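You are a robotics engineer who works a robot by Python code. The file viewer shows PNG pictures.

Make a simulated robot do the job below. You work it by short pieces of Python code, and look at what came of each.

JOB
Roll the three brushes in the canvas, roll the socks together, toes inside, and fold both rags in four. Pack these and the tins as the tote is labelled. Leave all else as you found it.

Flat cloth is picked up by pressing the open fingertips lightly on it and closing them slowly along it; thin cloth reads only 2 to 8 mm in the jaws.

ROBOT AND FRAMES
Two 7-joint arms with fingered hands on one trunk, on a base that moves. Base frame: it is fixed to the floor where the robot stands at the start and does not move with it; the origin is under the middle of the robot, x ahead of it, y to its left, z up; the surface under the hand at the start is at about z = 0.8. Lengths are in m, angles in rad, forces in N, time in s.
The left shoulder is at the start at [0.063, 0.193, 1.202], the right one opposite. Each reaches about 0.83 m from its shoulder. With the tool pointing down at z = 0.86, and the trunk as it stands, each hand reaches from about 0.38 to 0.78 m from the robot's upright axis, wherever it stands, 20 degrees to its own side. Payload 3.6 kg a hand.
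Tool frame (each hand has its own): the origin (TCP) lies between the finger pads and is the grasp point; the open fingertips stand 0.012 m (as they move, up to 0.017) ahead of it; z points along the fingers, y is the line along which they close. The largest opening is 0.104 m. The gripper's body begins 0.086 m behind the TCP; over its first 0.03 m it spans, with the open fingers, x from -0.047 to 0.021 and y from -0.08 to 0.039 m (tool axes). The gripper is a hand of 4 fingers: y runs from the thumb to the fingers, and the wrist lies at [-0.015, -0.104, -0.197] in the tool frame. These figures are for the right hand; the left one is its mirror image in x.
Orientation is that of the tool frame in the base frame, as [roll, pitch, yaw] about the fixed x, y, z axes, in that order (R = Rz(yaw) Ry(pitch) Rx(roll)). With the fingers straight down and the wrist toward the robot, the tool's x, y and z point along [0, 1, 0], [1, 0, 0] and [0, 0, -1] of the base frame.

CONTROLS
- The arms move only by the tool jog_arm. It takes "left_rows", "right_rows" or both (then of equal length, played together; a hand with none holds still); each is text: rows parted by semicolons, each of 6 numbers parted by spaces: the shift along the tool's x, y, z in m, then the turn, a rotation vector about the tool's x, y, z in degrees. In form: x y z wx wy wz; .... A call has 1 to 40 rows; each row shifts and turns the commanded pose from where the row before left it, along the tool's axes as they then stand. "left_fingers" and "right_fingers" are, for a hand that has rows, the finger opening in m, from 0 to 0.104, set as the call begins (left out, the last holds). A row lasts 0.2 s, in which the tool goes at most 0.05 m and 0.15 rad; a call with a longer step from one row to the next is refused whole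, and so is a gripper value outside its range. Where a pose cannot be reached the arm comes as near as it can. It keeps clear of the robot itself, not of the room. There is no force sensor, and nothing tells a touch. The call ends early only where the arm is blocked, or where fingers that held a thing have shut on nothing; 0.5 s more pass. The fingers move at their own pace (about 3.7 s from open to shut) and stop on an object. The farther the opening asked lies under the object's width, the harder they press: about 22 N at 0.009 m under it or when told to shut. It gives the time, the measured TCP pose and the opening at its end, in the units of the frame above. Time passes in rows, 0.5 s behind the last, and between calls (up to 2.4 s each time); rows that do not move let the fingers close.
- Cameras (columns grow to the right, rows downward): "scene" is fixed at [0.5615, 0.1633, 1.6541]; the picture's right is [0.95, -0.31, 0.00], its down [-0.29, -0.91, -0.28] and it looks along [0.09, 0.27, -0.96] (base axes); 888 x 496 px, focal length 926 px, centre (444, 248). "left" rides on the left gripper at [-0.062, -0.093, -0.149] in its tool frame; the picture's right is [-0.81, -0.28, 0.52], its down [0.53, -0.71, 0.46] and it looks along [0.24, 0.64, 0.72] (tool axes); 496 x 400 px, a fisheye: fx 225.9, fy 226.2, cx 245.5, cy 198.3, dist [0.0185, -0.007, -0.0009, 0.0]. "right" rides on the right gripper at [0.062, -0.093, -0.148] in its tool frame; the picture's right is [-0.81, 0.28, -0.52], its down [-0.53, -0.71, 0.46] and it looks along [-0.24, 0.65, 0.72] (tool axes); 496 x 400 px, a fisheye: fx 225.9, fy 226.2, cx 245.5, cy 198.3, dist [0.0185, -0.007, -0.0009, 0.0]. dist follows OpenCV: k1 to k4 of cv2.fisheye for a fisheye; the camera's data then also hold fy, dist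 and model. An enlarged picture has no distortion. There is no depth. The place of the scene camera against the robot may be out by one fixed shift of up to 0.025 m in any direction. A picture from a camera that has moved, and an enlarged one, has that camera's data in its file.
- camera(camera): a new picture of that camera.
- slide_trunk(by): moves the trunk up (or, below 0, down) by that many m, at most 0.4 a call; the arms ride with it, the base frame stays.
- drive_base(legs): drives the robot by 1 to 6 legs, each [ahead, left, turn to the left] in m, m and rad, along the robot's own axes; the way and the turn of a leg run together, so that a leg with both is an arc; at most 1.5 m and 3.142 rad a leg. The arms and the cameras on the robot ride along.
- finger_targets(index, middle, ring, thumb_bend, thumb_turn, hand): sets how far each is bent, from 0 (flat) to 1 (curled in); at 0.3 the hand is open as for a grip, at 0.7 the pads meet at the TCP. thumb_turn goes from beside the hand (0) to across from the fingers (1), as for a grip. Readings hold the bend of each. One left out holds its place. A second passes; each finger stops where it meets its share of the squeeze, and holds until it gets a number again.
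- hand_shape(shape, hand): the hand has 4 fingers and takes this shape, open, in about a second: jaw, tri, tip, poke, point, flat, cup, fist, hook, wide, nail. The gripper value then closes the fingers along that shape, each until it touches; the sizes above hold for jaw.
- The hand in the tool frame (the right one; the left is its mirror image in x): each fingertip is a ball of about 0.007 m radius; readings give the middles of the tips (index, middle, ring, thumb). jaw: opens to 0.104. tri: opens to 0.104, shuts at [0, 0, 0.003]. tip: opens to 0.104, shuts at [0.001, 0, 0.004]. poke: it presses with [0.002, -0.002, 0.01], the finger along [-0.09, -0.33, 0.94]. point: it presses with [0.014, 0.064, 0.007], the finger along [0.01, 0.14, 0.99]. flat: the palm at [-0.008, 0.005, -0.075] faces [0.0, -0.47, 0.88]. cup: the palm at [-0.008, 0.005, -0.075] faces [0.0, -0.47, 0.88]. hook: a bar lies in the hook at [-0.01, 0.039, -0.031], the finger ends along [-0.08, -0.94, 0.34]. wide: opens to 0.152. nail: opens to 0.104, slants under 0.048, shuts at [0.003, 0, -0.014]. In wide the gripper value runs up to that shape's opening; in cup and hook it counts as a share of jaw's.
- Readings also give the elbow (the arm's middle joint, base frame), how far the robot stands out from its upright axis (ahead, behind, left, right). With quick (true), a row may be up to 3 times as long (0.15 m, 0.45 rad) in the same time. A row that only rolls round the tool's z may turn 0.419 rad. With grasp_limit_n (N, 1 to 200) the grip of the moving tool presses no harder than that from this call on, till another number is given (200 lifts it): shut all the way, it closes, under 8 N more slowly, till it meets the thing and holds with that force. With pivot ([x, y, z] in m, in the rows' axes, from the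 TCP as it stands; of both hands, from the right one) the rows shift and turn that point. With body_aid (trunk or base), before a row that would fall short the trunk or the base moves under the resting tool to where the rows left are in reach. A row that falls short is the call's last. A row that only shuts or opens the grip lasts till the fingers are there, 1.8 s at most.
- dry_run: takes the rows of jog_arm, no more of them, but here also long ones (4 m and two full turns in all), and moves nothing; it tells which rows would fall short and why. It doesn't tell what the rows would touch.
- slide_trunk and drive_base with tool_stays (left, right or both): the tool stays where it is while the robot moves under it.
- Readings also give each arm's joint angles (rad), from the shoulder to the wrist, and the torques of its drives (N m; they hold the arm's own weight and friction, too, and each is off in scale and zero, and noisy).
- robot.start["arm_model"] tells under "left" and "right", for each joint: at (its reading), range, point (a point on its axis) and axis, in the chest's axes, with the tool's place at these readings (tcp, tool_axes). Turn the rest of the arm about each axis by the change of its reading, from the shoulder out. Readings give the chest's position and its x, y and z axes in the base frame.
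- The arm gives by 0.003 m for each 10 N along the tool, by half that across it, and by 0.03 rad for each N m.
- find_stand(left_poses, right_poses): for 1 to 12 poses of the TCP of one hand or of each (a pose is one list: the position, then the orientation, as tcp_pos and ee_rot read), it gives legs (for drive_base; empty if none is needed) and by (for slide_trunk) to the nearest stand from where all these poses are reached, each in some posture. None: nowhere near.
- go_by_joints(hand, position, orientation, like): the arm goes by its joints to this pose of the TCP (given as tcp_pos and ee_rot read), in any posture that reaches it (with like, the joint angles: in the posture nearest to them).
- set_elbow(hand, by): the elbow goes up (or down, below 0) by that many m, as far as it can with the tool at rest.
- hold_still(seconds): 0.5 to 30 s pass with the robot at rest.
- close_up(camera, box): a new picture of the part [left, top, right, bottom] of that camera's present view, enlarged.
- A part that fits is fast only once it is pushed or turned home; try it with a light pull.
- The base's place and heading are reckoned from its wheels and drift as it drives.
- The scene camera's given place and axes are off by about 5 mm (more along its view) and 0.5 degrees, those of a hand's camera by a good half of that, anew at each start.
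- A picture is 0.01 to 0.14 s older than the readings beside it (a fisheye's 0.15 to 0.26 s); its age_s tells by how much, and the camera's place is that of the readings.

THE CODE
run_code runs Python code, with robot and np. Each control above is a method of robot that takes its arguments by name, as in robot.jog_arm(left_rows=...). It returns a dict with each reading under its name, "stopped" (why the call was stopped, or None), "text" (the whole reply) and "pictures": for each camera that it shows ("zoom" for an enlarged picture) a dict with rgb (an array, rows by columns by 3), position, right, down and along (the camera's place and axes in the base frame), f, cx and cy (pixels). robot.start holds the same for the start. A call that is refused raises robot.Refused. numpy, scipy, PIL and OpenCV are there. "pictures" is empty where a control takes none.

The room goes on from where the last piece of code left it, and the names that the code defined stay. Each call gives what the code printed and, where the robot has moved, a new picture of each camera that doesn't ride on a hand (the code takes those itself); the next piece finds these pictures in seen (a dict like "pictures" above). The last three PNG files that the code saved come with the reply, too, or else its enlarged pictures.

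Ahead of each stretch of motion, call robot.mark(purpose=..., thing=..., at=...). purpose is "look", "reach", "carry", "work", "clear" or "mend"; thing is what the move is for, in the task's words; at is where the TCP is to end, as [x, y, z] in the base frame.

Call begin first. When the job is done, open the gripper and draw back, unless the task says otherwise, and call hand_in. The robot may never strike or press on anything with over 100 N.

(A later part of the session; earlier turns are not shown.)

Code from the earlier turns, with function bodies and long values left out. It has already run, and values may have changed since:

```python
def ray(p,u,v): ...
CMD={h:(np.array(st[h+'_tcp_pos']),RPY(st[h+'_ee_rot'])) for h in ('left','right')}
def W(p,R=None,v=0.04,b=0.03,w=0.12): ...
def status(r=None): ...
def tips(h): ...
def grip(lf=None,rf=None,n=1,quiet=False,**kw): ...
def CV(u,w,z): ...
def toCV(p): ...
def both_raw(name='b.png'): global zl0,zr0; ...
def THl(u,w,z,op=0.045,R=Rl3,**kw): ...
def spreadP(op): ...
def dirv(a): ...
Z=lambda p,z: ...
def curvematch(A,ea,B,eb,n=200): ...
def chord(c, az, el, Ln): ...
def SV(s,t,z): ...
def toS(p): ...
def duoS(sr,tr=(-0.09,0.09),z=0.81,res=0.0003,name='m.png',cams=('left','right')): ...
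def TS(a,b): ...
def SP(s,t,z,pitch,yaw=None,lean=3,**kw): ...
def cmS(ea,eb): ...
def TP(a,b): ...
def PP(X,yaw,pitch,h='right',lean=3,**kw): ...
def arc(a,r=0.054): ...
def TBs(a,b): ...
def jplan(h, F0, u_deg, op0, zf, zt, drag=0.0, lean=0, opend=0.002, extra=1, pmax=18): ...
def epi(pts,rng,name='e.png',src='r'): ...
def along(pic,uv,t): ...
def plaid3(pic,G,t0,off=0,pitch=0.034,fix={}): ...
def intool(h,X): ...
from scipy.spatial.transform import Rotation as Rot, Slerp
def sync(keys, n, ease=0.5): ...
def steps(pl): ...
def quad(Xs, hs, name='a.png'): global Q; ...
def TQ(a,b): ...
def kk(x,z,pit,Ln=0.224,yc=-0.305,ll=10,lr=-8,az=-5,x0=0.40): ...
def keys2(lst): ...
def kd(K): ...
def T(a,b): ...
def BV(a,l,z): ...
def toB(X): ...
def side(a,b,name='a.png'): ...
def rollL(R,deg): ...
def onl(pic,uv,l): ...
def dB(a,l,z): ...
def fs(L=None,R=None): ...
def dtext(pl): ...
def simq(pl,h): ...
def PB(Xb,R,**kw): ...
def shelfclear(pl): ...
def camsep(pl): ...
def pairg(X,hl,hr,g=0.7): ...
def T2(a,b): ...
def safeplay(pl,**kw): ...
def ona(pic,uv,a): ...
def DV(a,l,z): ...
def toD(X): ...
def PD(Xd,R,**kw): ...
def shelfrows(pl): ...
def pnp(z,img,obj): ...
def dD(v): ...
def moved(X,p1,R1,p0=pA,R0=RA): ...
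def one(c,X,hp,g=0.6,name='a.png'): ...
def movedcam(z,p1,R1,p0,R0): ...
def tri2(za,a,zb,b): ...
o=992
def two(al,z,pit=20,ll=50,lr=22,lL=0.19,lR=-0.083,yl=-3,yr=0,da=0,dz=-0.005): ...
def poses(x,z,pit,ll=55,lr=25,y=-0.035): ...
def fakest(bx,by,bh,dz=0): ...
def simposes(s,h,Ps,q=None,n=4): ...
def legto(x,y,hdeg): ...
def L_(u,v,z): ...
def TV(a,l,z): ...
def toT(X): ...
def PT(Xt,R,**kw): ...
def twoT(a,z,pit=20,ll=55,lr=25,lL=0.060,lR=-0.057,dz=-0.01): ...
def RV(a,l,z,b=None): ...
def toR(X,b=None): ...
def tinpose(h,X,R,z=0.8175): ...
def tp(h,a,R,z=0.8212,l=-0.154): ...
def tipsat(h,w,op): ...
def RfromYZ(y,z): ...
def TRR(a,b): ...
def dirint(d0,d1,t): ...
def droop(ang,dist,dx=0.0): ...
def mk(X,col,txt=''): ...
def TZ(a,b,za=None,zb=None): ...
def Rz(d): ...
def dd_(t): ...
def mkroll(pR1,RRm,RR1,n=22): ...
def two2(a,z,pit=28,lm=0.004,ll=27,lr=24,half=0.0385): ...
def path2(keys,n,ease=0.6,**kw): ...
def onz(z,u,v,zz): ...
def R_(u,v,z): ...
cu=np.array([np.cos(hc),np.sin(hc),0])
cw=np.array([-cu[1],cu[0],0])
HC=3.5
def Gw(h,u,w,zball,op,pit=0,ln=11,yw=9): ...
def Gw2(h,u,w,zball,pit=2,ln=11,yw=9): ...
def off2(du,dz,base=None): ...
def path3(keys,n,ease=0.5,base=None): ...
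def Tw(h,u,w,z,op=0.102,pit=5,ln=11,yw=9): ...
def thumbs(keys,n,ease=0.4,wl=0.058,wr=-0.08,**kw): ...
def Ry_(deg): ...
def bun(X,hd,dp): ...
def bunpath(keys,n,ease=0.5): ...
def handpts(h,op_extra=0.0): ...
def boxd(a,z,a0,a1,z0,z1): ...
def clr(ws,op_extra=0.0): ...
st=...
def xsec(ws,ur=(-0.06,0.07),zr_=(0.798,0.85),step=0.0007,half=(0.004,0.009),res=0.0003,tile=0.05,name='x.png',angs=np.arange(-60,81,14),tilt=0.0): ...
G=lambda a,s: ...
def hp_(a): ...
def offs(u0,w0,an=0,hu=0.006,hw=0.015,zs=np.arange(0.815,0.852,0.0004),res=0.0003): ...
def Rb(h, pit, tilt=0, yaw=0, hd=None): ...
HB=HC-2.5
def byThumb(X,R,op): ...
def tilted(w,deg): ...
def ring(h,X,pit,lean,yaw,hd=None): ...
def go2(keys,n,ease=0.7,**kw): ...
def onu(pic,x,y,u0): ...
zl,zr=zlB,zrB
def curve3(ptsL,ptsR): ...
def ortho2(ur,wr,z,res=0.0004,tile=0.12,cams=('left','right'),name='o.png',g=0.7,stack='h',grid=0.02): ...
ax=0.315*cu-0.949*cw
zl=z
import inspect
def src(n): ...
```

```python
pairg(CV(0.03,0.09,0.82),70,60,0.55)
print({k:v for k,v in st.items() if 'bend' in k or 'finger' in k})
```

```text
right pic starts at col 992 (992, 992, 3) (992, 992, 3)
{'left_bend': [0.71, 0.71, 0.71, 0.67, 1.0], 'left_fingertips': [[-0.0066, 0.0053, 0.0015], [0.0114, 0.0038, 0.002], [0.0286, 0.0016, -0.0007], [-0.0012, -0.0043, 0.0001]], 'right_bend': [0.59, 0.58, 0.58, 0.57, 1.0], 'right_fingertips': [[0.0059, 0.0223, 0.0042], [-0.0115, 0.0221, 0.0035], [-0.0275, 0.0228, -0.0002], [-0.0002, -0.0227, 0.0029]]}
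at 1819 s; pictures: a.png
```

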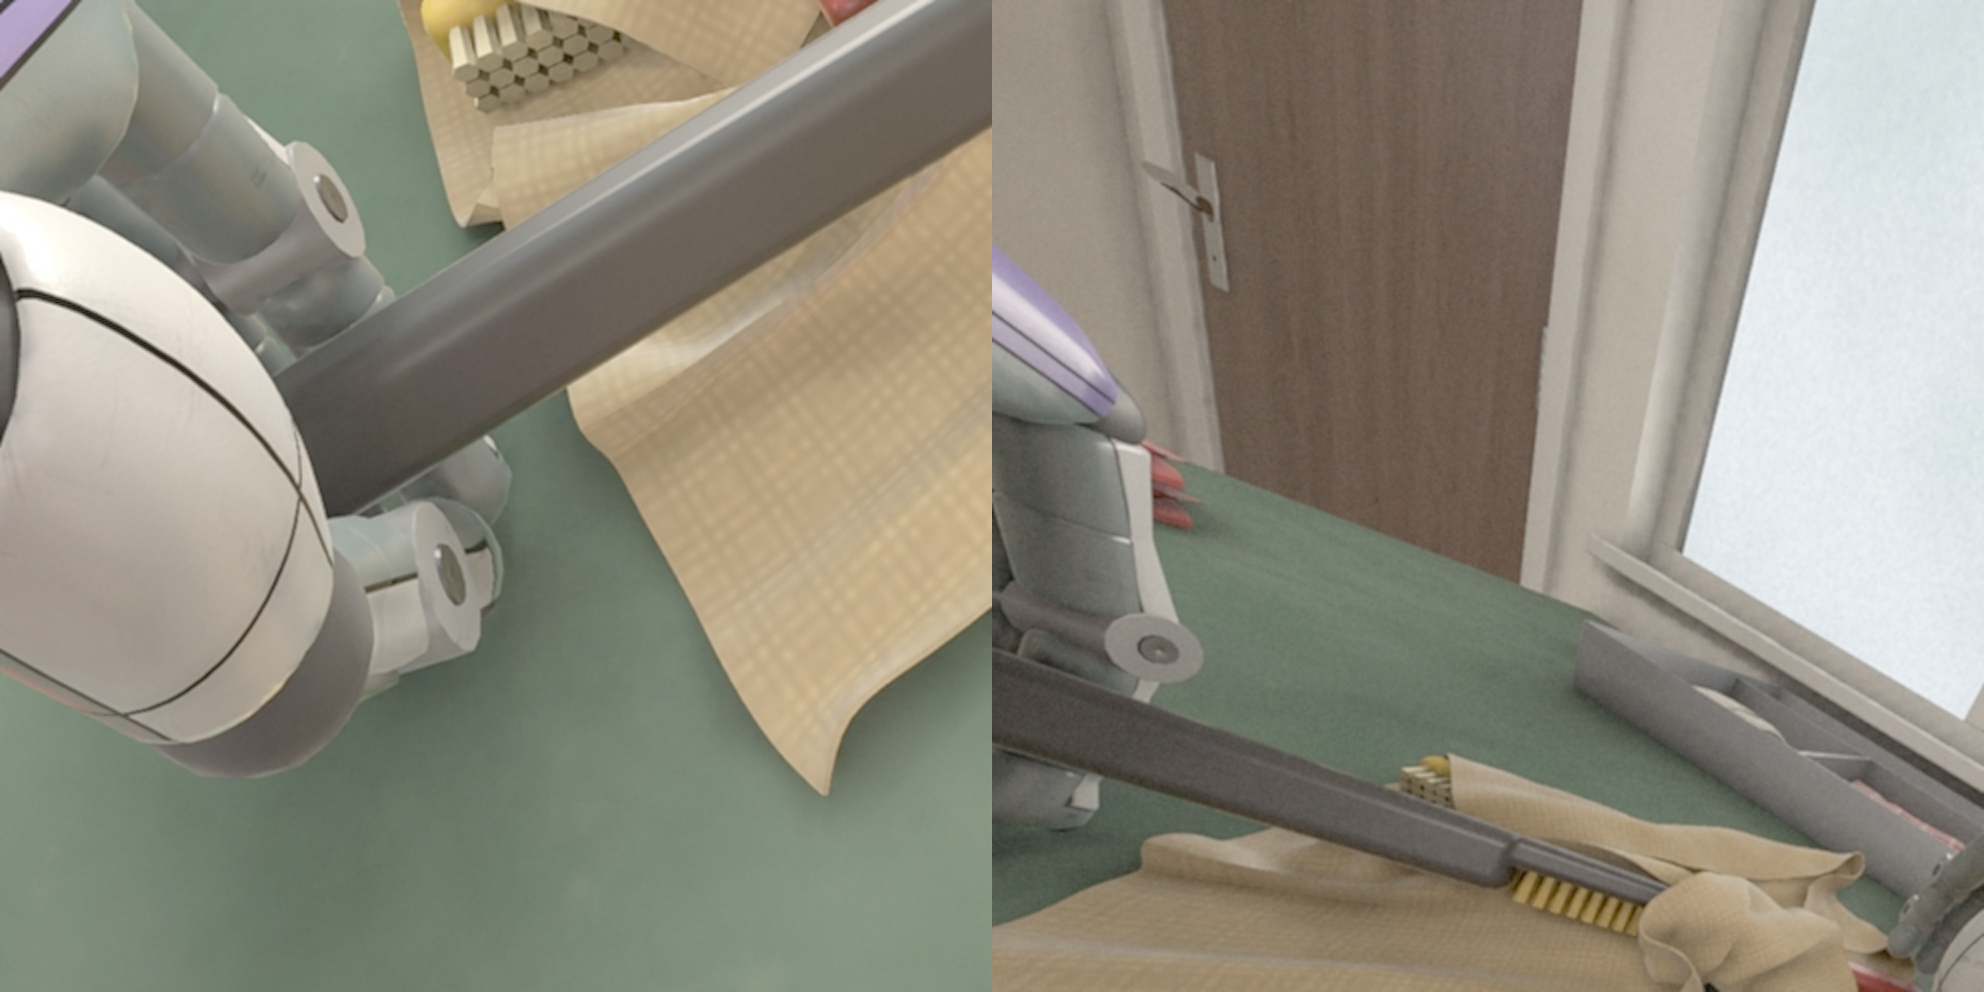

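```python
robot.mark(purpose='mend',thing='black brush',at=[float(x) for x in CMD['left'][0]])
grip(lf=0.036,n=3,grasp_limit_n=10)
pairg(CV(0.03,0.07,0.815),80,70,0.55)
print(np.round([toCV(t) for t in tips('left')],4))
```

```text
left: p=[0.4334 0.103  0.8154] err=[ 0.2 -0.3  0.1]mm 0.2deg open=0.0353 q=[ 1.13  0.46 -0.78  2.02  0.18 -1.75  1.15]
right: p=[ 0.5429 -0.1016  0.8232] err=[ 0.  -0.1  0.1]mm 0.0deg open=0.0315 q=[ 1.11  0.63 -0.81  1.83  0.11 -0.87  0.98]
t 1820.7 stopped None chest [-0.0249, -0.0263, 1.1391] base [-0.0833, -0.0304, 0.05]
right pic starts at col 992 (992, 992, 3) (992, 992, 3)
[[ 0.0498  0.1035  0.8119]
 [ 0.0453  0.1196  0.8109]
 [ 0.0395  0.1363  0.8132]
 [-0.0008  0.0931  0.8123]]
at 1821 s; pictures: scene, a.png
```

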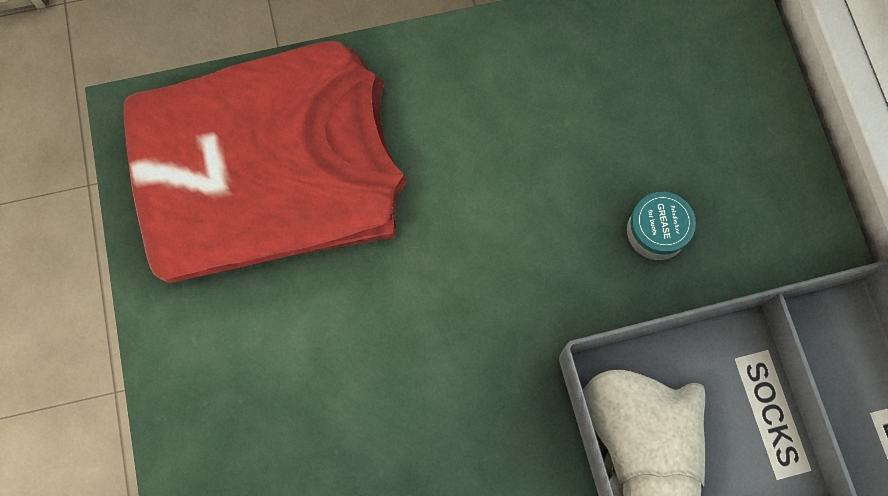

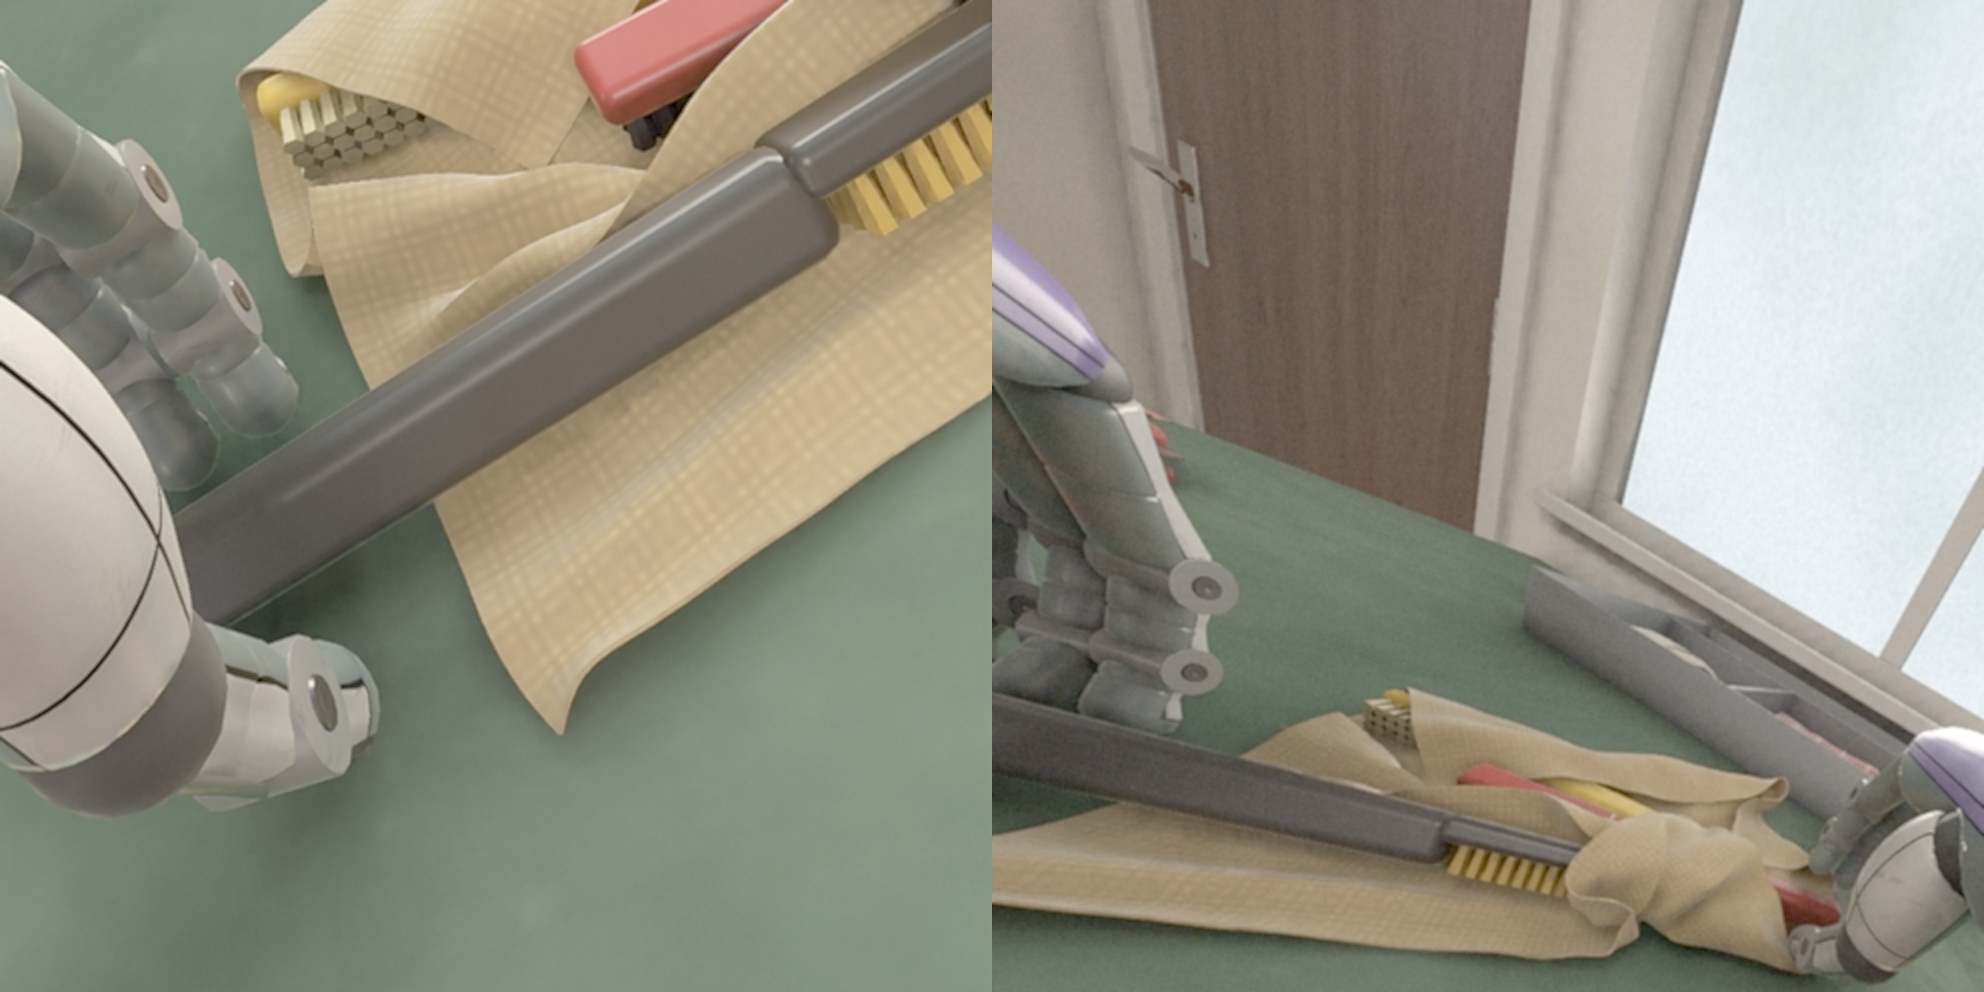

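```python
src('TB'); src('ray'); print(o)
def line3(a1,a2,b1,b2):
    cl=np.array(zl['position']); cr=np.array(zr['position'])
    n1=np.cross(ray(zl,*a1),ray(zl,*a2)); n2=np.cross(ray(zr,b1[0]-o,b1[1]),ray(zr,b2[0]-o,b2[1]))
    out=[]
    for a in (a1,a2):
        d=ray(zl,*a); t=((cr-cl)@n2)/(d@n2); out.append(toCV(cl+t*d))
    return np.round(out,4), np.degrees(np.arccos(abs(n1@n2)/np.linalg.norm(n1)/np.linalg.norm(n2)))
print(TBs((775,150),(1447,820)))
print(TBs((836,238),(1440,860)))
print('top',line3((180,512),(760,145),(1000,700),(1440,812)))
print('bot',line3((230,622),(820,258),(1000,778),(1420,860)))
```

```text
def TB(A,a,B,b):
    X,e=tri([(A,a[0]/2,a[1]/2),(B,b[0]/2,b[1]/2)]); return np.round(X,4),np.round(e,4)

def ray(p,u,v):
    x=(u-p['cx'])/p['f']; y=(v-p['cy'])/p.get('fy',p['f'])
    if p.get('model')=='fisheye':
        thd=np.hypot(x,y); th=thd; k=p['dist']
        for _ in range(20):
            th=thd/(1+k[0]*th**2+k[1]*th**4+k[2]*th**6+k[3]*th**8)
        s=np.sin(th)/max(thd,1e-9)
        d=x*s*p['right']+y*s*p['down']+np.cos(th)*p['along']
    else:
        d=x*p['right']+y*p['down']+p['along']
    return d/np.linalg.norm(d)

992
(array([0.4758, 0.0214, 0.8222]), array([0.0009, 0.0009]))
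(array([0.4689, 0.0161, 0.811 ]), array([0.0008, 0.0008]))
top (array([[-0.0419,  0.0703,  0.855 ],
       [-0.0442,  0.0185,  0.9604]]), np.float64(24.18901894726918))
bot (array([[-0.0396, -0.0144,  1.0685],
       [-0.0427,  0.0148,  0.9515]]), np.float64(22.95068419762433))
at 1821 s; pictures: none, as the robot has not moved
```

```python
def line3(a1,a2,b1,b2):
    cl=np.array(zl['position']); cr=np.array(zr['position'])
    rl=lambda a: ray(zl,a[0]/2,a[1]/2); rr=lambda b: ray(zr,(b[0]-o)/2,b[1]/2)
    n1=np.cross(rl(a1),rl(a2)); n2=np.cross(rr(b1),rr(b2))
    out=[]
    for a in (a1,a2):
        d=rl(a); t=((cr-cl)@n2)/(d@n2); out.append(toCV(cl+t*d))
    return np.round(out,4), np.degrees(np.arccos(abs(n1@n2)/np.linalg.norm(n1)/np.linalg.norm(n2)))
print('top',line3((180,512),(760,145),(1000,700),(1440,812)))
print('bot',line3((230,622),(820,258),(1000,778),(1420,860)))
print(toCV(np.array([0.4758, 0.0214, 0.8222])),toCV(np.array([0.4689, 0.0161, 0.811 ])))
for z in (0.802,0.806,0.81): print(z,toCV(L_(230,622,z)),toCV(L_(440,495,z)))
for z in (0.815,0.82,0.825): print(z,toCV(L_(180,512,z)),toCV(L_(380,385,z)))
```

```text
top (array([[0.0292, 0.1138, 0.8184],
       [0.0663, 0.0191, 0.8201]]), np.float64(16.340188966428983))
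bot (array([[0.0145, 0.1105, 0.8073],
       [0.0495, 0.0157, 0.8137]]), np.float64(16.93556807752091))
[0.06199303 0.01764833 0.8222    ] [0.05478235 0.01277945 0.811     ]
0.802 [0.01655994 0.11350074 0.802     ] [0.03133049 0.07653006 0.802     ]
0.806 [0.01502214 0.1112905  0.806     ] [0.02944838 0.07524256 0.806     ]
0.81 [0.01348434 0.10908026 0.81      ] [0.02746645 0.07396117 0.81      ]
0.815 [0.03093492 0.1159277  0.815     ] [0.04539778 0.08047864 0.815     ]
0.82 [0.02843775 0.11277426 0.82      ] [0.04227517 0.0785657  0.82      ]
0.825 [0.02584687 0.10972675 0.825     ] [0.03925238 0.07664666 0.825     ]
at 1821 s; pictures: none, as the robot has not moved
```

```python
p=CMD['left'][0]+np.array([0,0,0.004])
robot.mark(purpose='mend',thing='black brush',at=[float(x) for x in p])
go2({'left':[W(p,CMD['left'][1])]},2)
try: grip(lf=0.0,n=3,grasp_limit_n=12)
except RuntimeError as e: print(e)
print(st['left_fingertips'])
pairg(CV(0.04,0.05,0.815),90,70,0.55)
```

```text
left: p=[0.4333 0.1032 0.8191] err=[ 0.1 -0.1 -0.2]mm 0.2deg open=0.0353 q=[ 1.13  0.46 -0.77  2.02  0.19 -1.76  1.15]
right: p=[ 0.5429 -0.1016  0.8232] err=[ 0.  -0.1  0.1]mm 0.0deg open=0.0315 q=[ 1.11  0.63 -0.81  1.83  0.11 -0.87  0.98]
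t 1821.3 stopped None chest [-0.0249, -0.0263, 1.1391] base [-0.0833, -0.0304, 0.05]
left: p=[0.4333 0.1031 0.819 ] err=[ 0.1 -0.2 -0.3]mm 0.2deg open=0.0109 q=[ 1.13  0.46 -0.77  2.02  0.19 -1.76  1.15]
right: p=[ 0.5429 -0.1016  0.8232] err=[ 0.  -0.1  0.1]mm 0.0deg open=0.0315 q=[ 1.11  0.63 -0.81  1.83  0.11 -0.87  0.98]
t 1823.1 stopped None chest [-0.0249, -0.0263, 1.1391] base [-0.0833, -0.0304, 0.05]
[[-0.005, 0.0124, 0.0034], [0.0115, 0.011, 0.0039], [0.0268, 0.0091, 0.001], [-0.0006, -0.0145, 0.0037]]
right pic starts at col 992 (992, 992, 3) (992, 992, 3)
at 1824 s; pictures: scene, a.png
```

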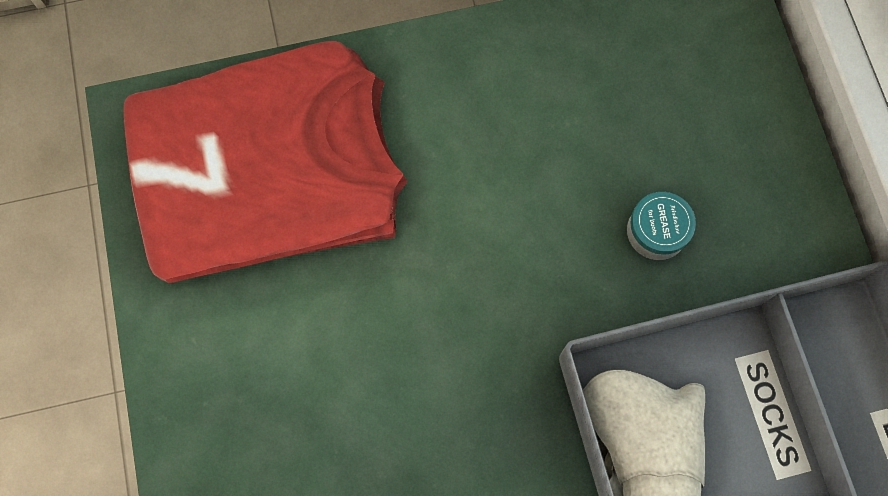

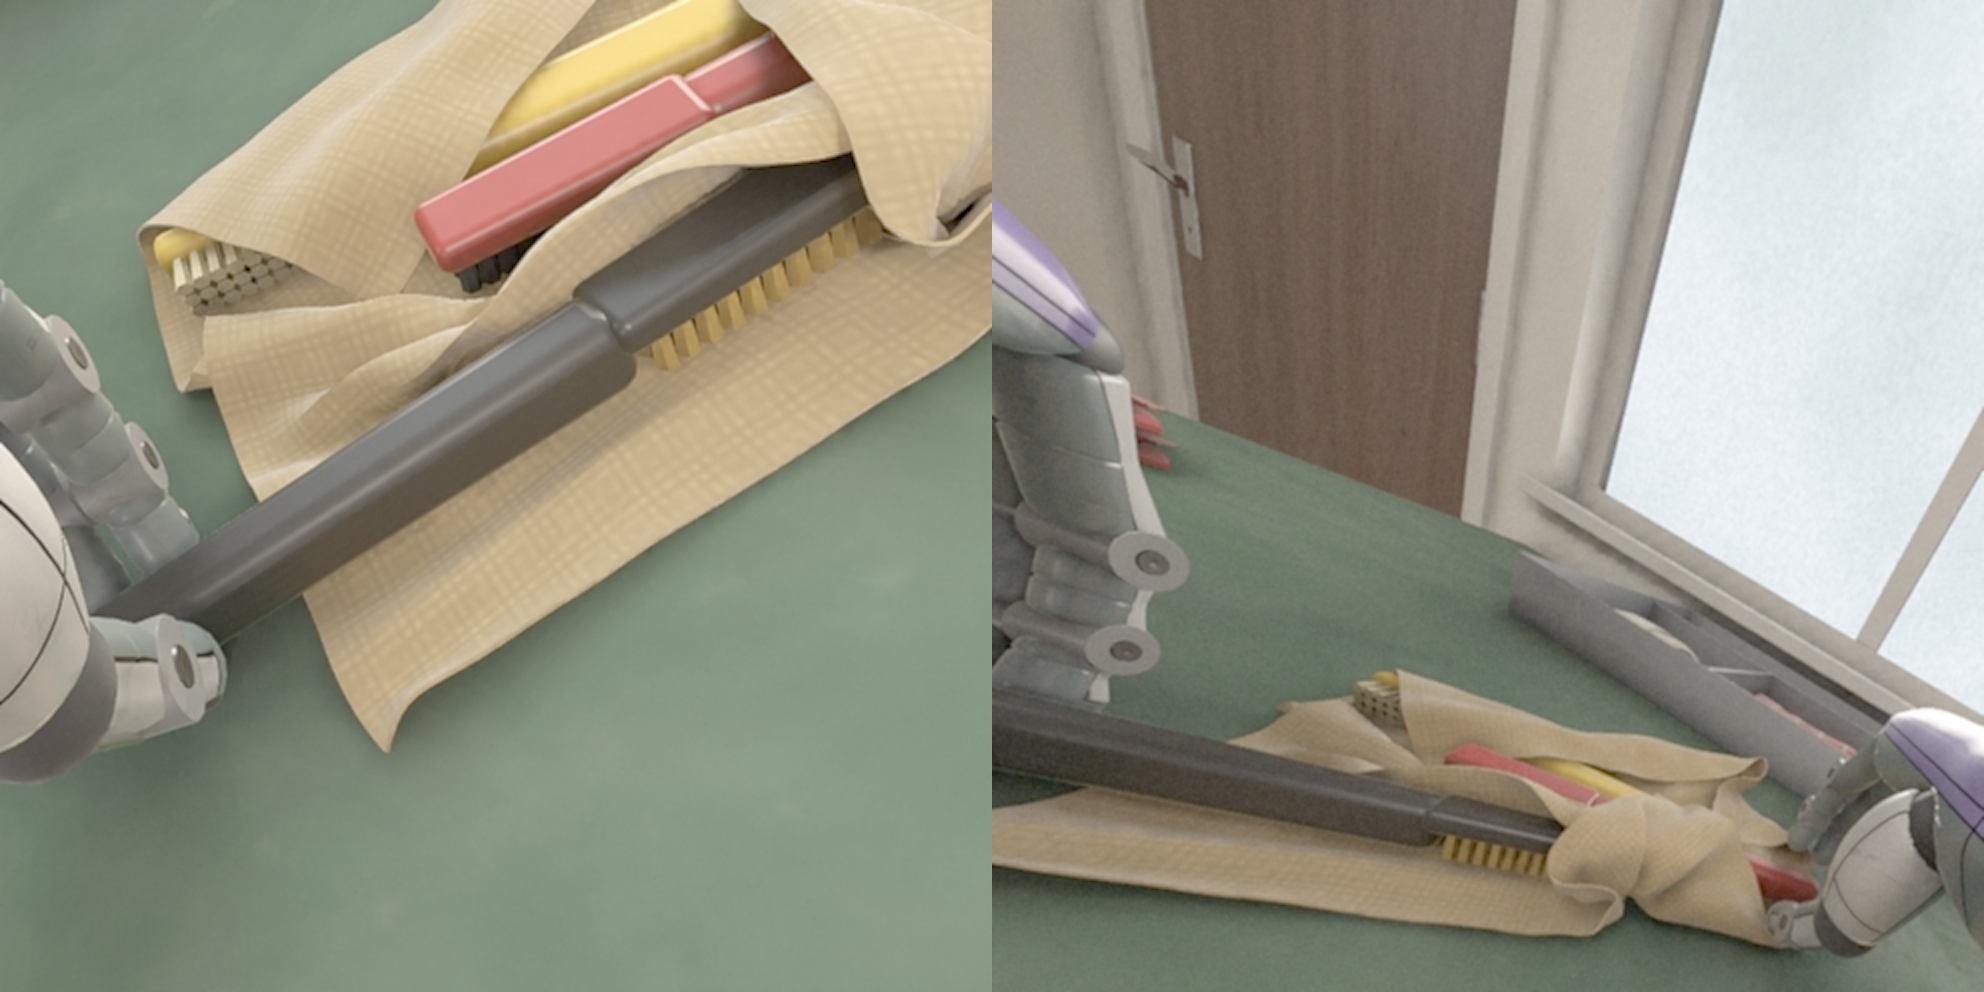

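```python
p=CMD['left'][0]-0.032*ax+np.array([0,0,0.002])
robot.mark(purpose='mend',thing='black brush',at=[float(x) for x in p])
go2({'left':[W(p,CMD['left'][1])]},7)
pairg(CV(0.06,0.0,0.815),80,80,0.6)
```

```text
left: p=[0.4215 0.133  0.821 ] err=[ 0.2 -0.  -0.3]mm 0.3deg open=0.0099 q=[ 1.08  0.54 -0.71  2.09  0.23 -1.74  1.13]
right: p=[ 0.543  -0.1017  0.8231] err=[ 0.1 -0.2  0. ]mm 0.0deg open=0.0315 q=[ 1.11  0.63 -0.81  1.83  0.11 -0.87  0.98]
t 1825.9 stopped None chest [-0.0249, -0.0263, 1.1391] base [-0.0833, -0.0304, 0.05]
right pic starts at col 992 (992, 992, 3) (992, 992, 3)
at 1827 s; pictures: scene, a.png
```

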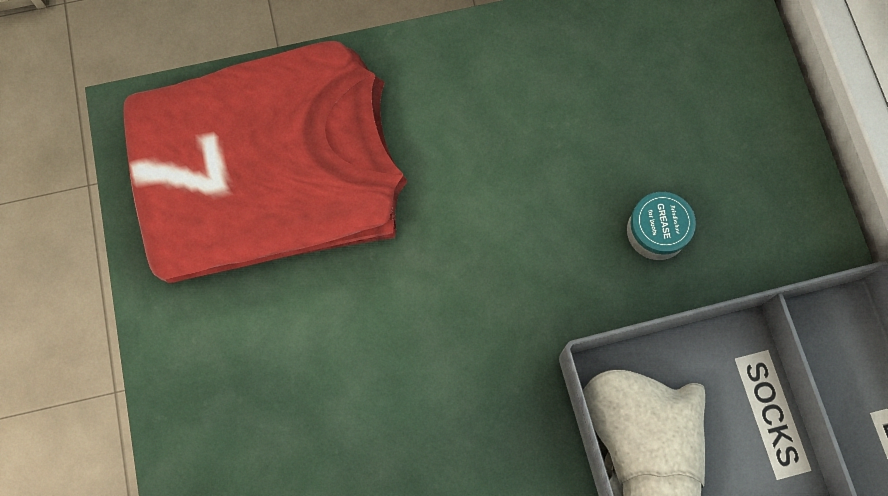

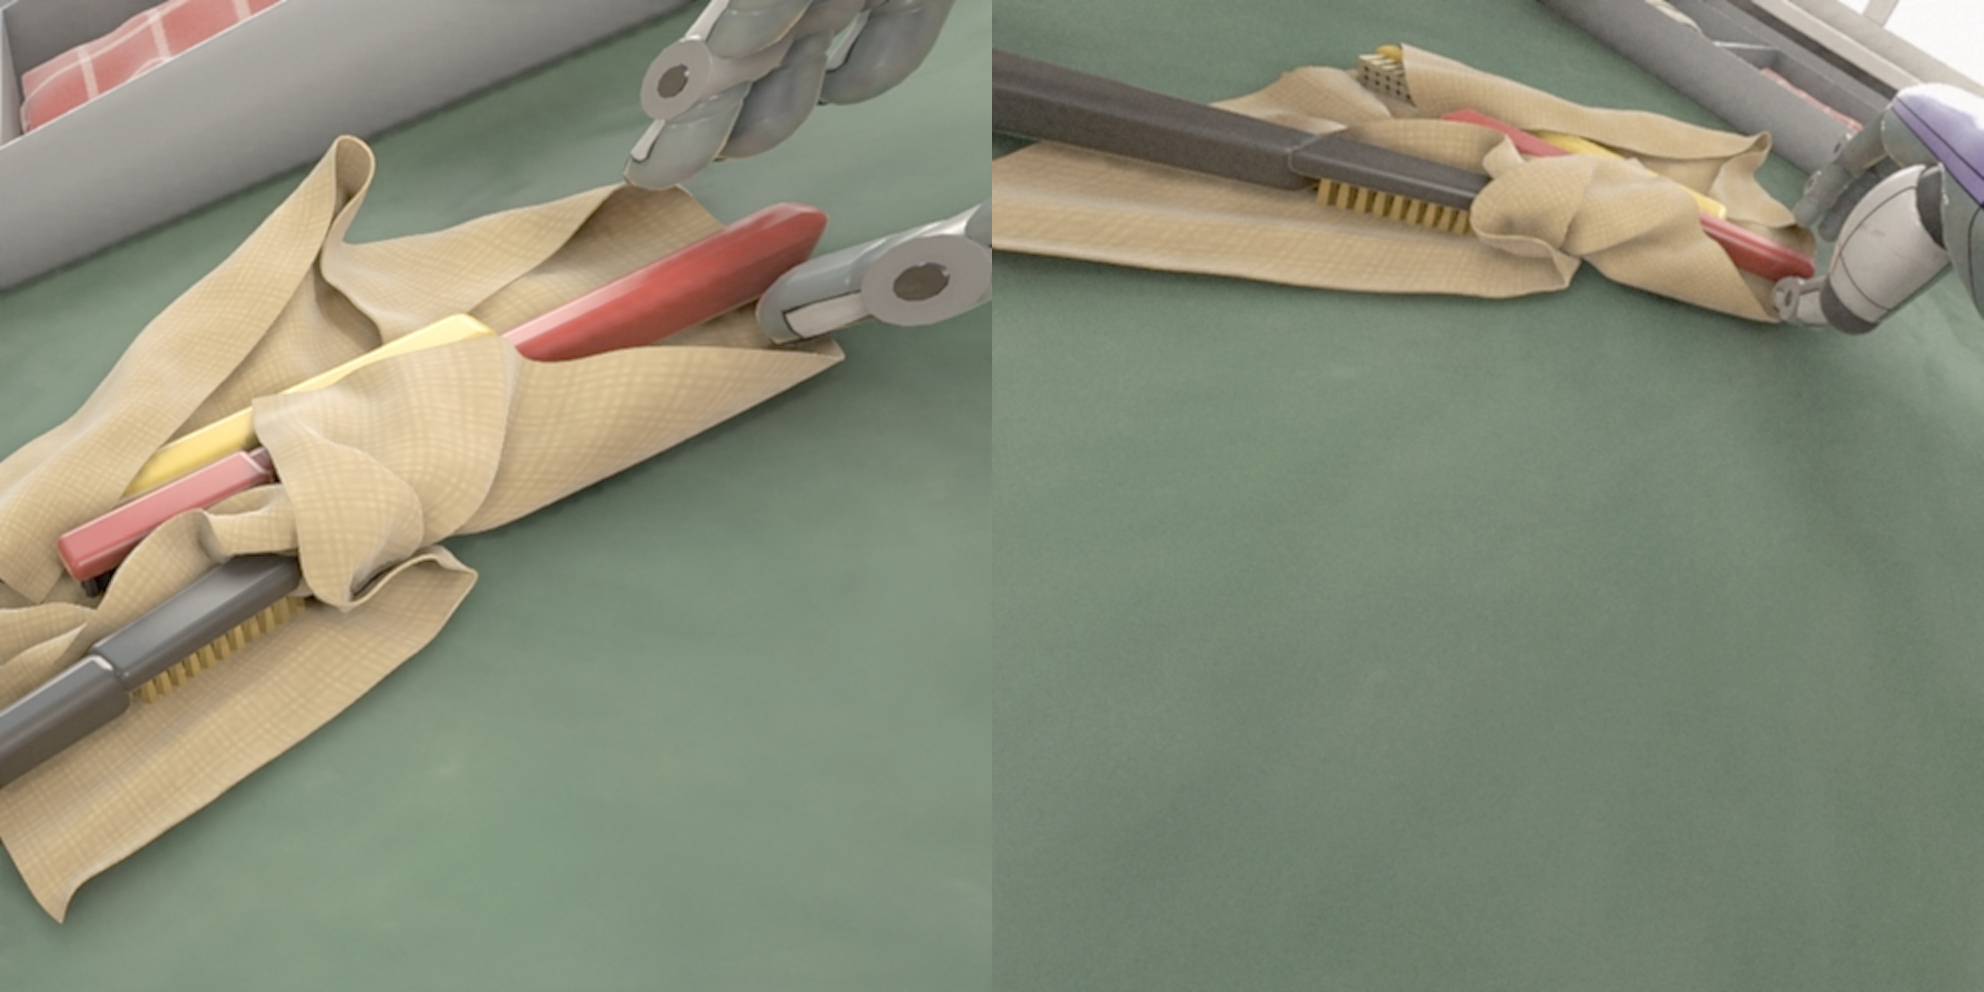

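```python
print(TBs((100,655),(1312,138)))
pairg(CV(0.065,-0.015,0.815),36,42,0.5)
print(st['left_fingertips'])
```

```text
(array([0.4637, 0.0503, 0.8218]), array([0.0003, 0.0003]))
right pic starts at col 992 (992, 992, 3) (992, 992, 3)
[[-0.0061, 0.0122, 0.0045], [0.0115, 0.011, 0.0039], [0.0277, 0.0084, 0.0004], [-0.0003, -0.0129, 0.0028]]
at 1827 s; pictures: a.png
```

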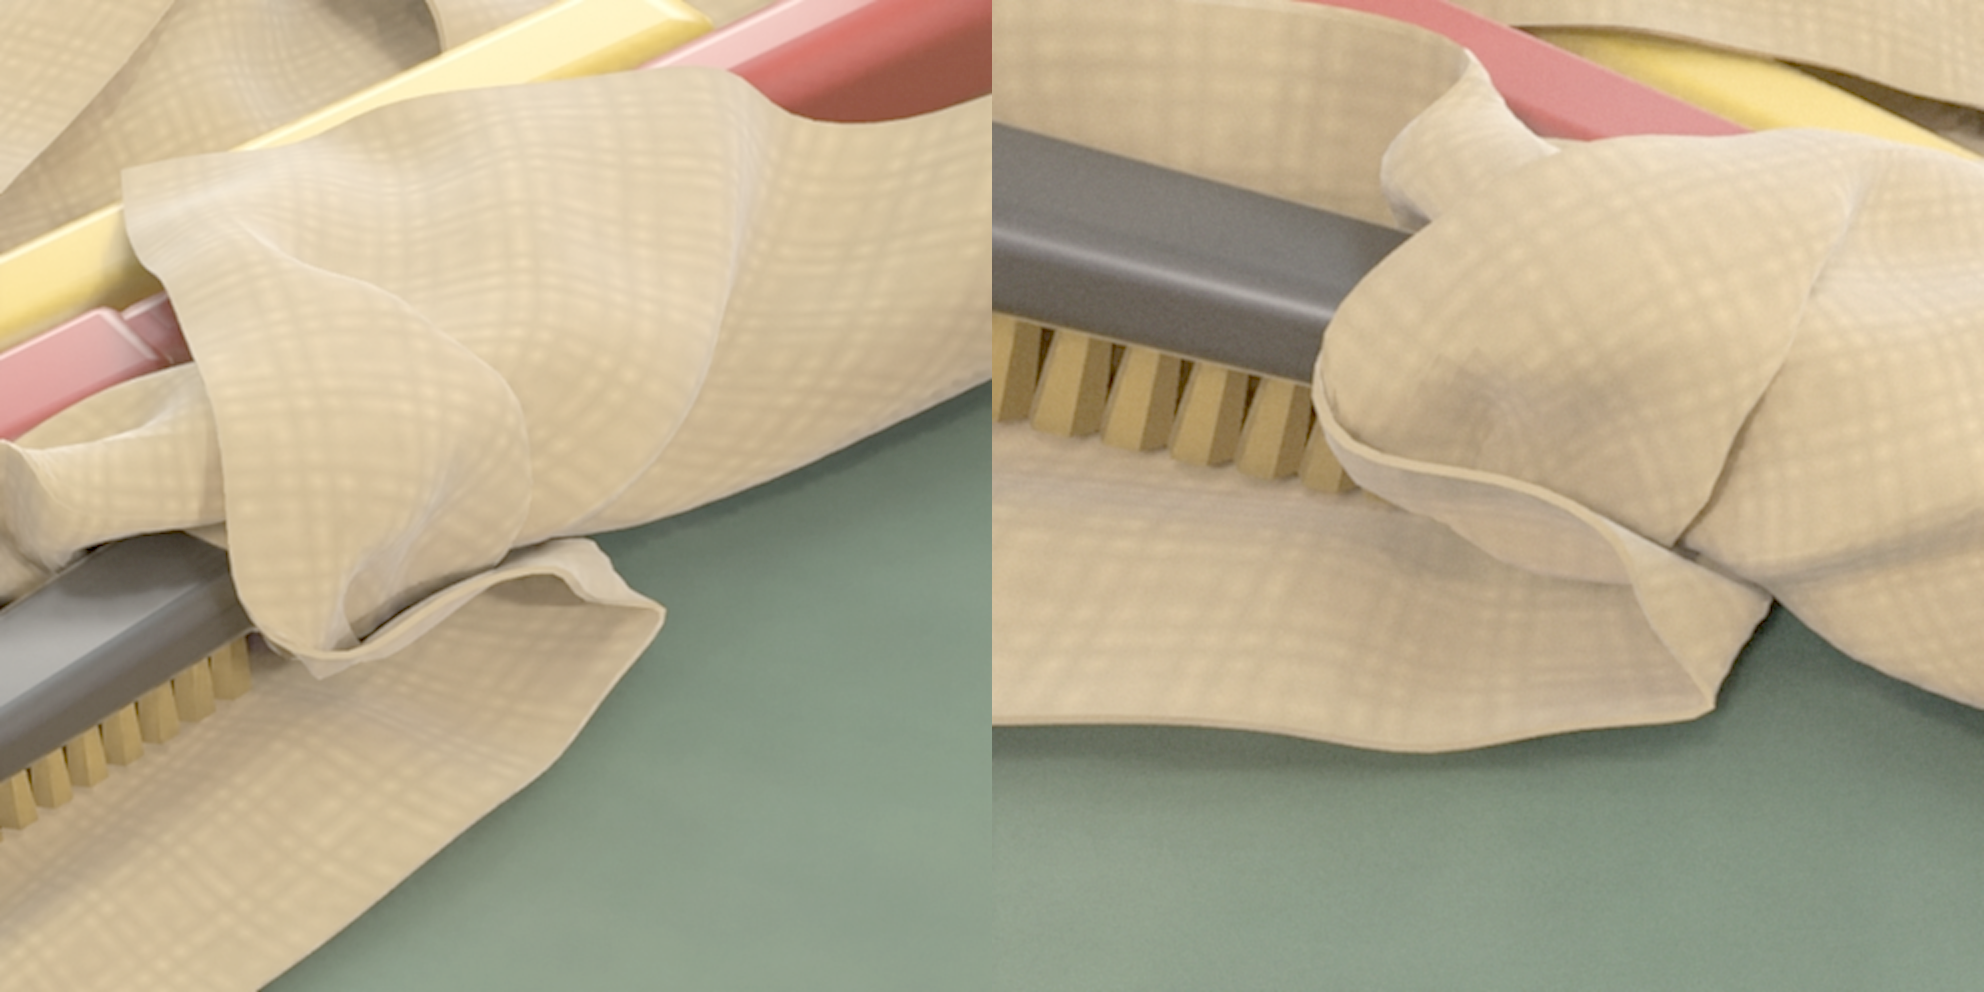

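```python
p=CMD['left'][0]-0.04*ax+np.array([0,0,0.001])
robot.mark(purpose='mend',thing='black brush',at=[float(x) for x in p])
go2({'left':[W(p,CMD['left'][1])]},9)
pairg(CV(0.05,0.02,0.815),80,90,0.6)
print(st['left_fingertips'])
```

```text
left: p=[0.406  0.17   0.8225] err=[-0.4 -0.1  0.2]mm 0.2deg open=0.0099 q=[ 1.01  0.65 -0.63  2.16  0.29 -1.7   1.11]
right: p=[ 0.5429 -0.1017  0.8231] err=[ 0.  -0.2  0. ]mm 0.0deg open=0.0315 q=[ 1.11  0.63 -0.81  1.83  0.11 -0.87  0.98]
t 1829.5 stopped None chest [-0.0249, -0.0264, 1.1391] base [-0.0833, -0.0304, 0.05]
right pic starts at col 992 (992, 992, 3) (992, 992, 3)
[[-0.0061, 0.0122, 0.0045], [0.0115, 0.011, 0.0039], [0.0278, 0.009, 0.0006], [-0.0003, -0.0129, 0.0028]]
at 1829 s; pictures: scene, a.png
```

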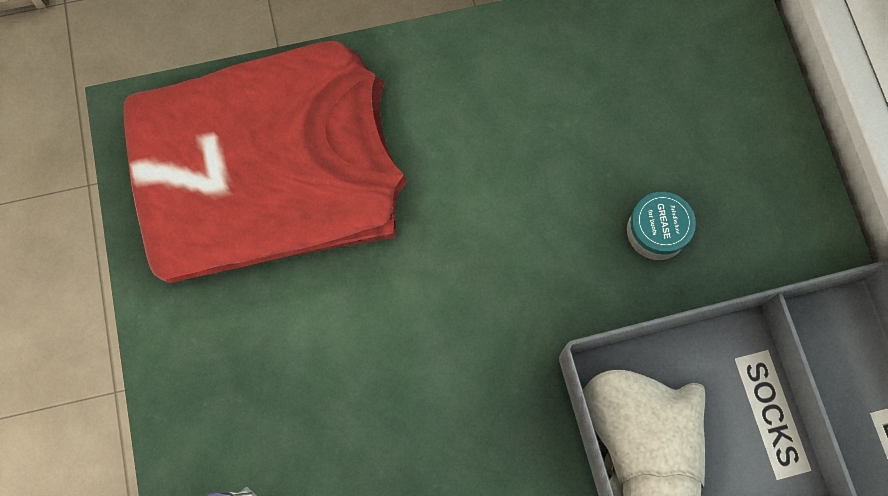

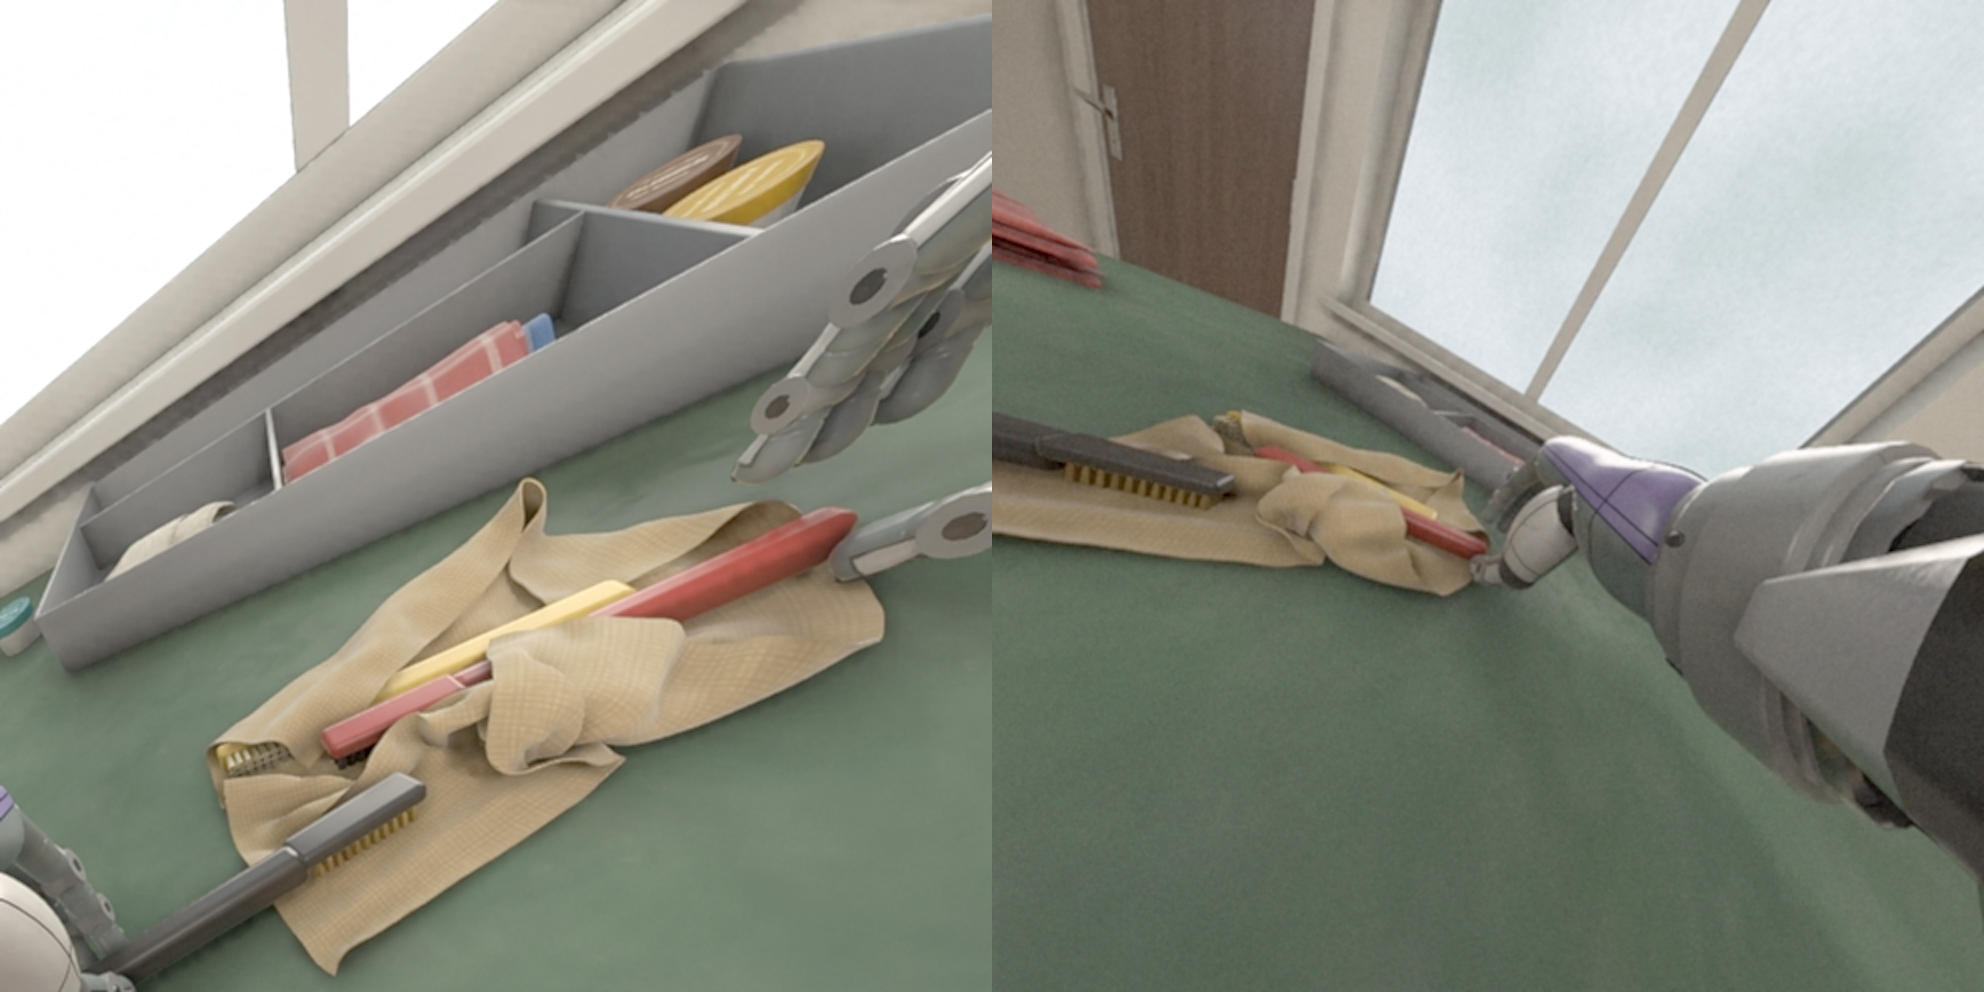

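```python
RL0=Rb('left',2,4,-2.5)
pP=CV(0.04,0.335,0.8175)
robot.mark(purpose='mend',thing='black brush',at=[float(x) for x in pP])
p0=CMD['left'][0]; r0=CMD['right'][0]
RR0=Rb('right',5,-4,20)
L=[W(p0-0.03*ax+[0,0,0.015],CMD['left'][1]),W(CV(0.02,0.29,0.842),Rb('left',2,4,-8)),W(pP+[0,0,0.008],RL0),W(pP,RL0)]
Rr=[W(r0+[-0.002,-0.002,0.012],CMD['right'][1]),W(CV(0.118,-0.108,0.855),Rb('right',17,-4,14)),W(CV(0.118,-0.104,0.865),Rb('right',8,-4,18)),W(CV(0.118,-0.102,0.865),RR0)]
print(np.round(Rot.from_matrix(CMD['right'][1]).as_euler('xyz',degrees=True),1),np.round(Rot.from_matrix(RR0).as_euler('xyz',degrees=True),1))
ok=go2({'left':L,'right':Rr},16)
both_raw()
ortho2((-0.03,0.25),(-0.18,0.16),0.812,res=0.0004)
```

```text
[153.6  -8.1 101.3] [173.6  -3.8 111. ]
left: p=[0.4346 0.3372 0.8179] err=[0.1 0.4 0.4]mm 0.2deg open=0.0099 q=[ 0.86  1.07 -0.37  1.85  0.87 -1.06  0.51]
right: p=[ 0.5387 -0.0948  0.8646] err=[-0.3 -0.2 -0.4]mm 0.2deg open=0.0315 q=[ 1.45  0.61 -0.9   1.7   0.73 -1.17  0.56]
t 1832.9 stopped None chest [-0.025, -0.0263, 1.1395] base [-0.0833, -0.0304, 0.05]
at 1833 s; pictures: scene, b.png, o.png
```

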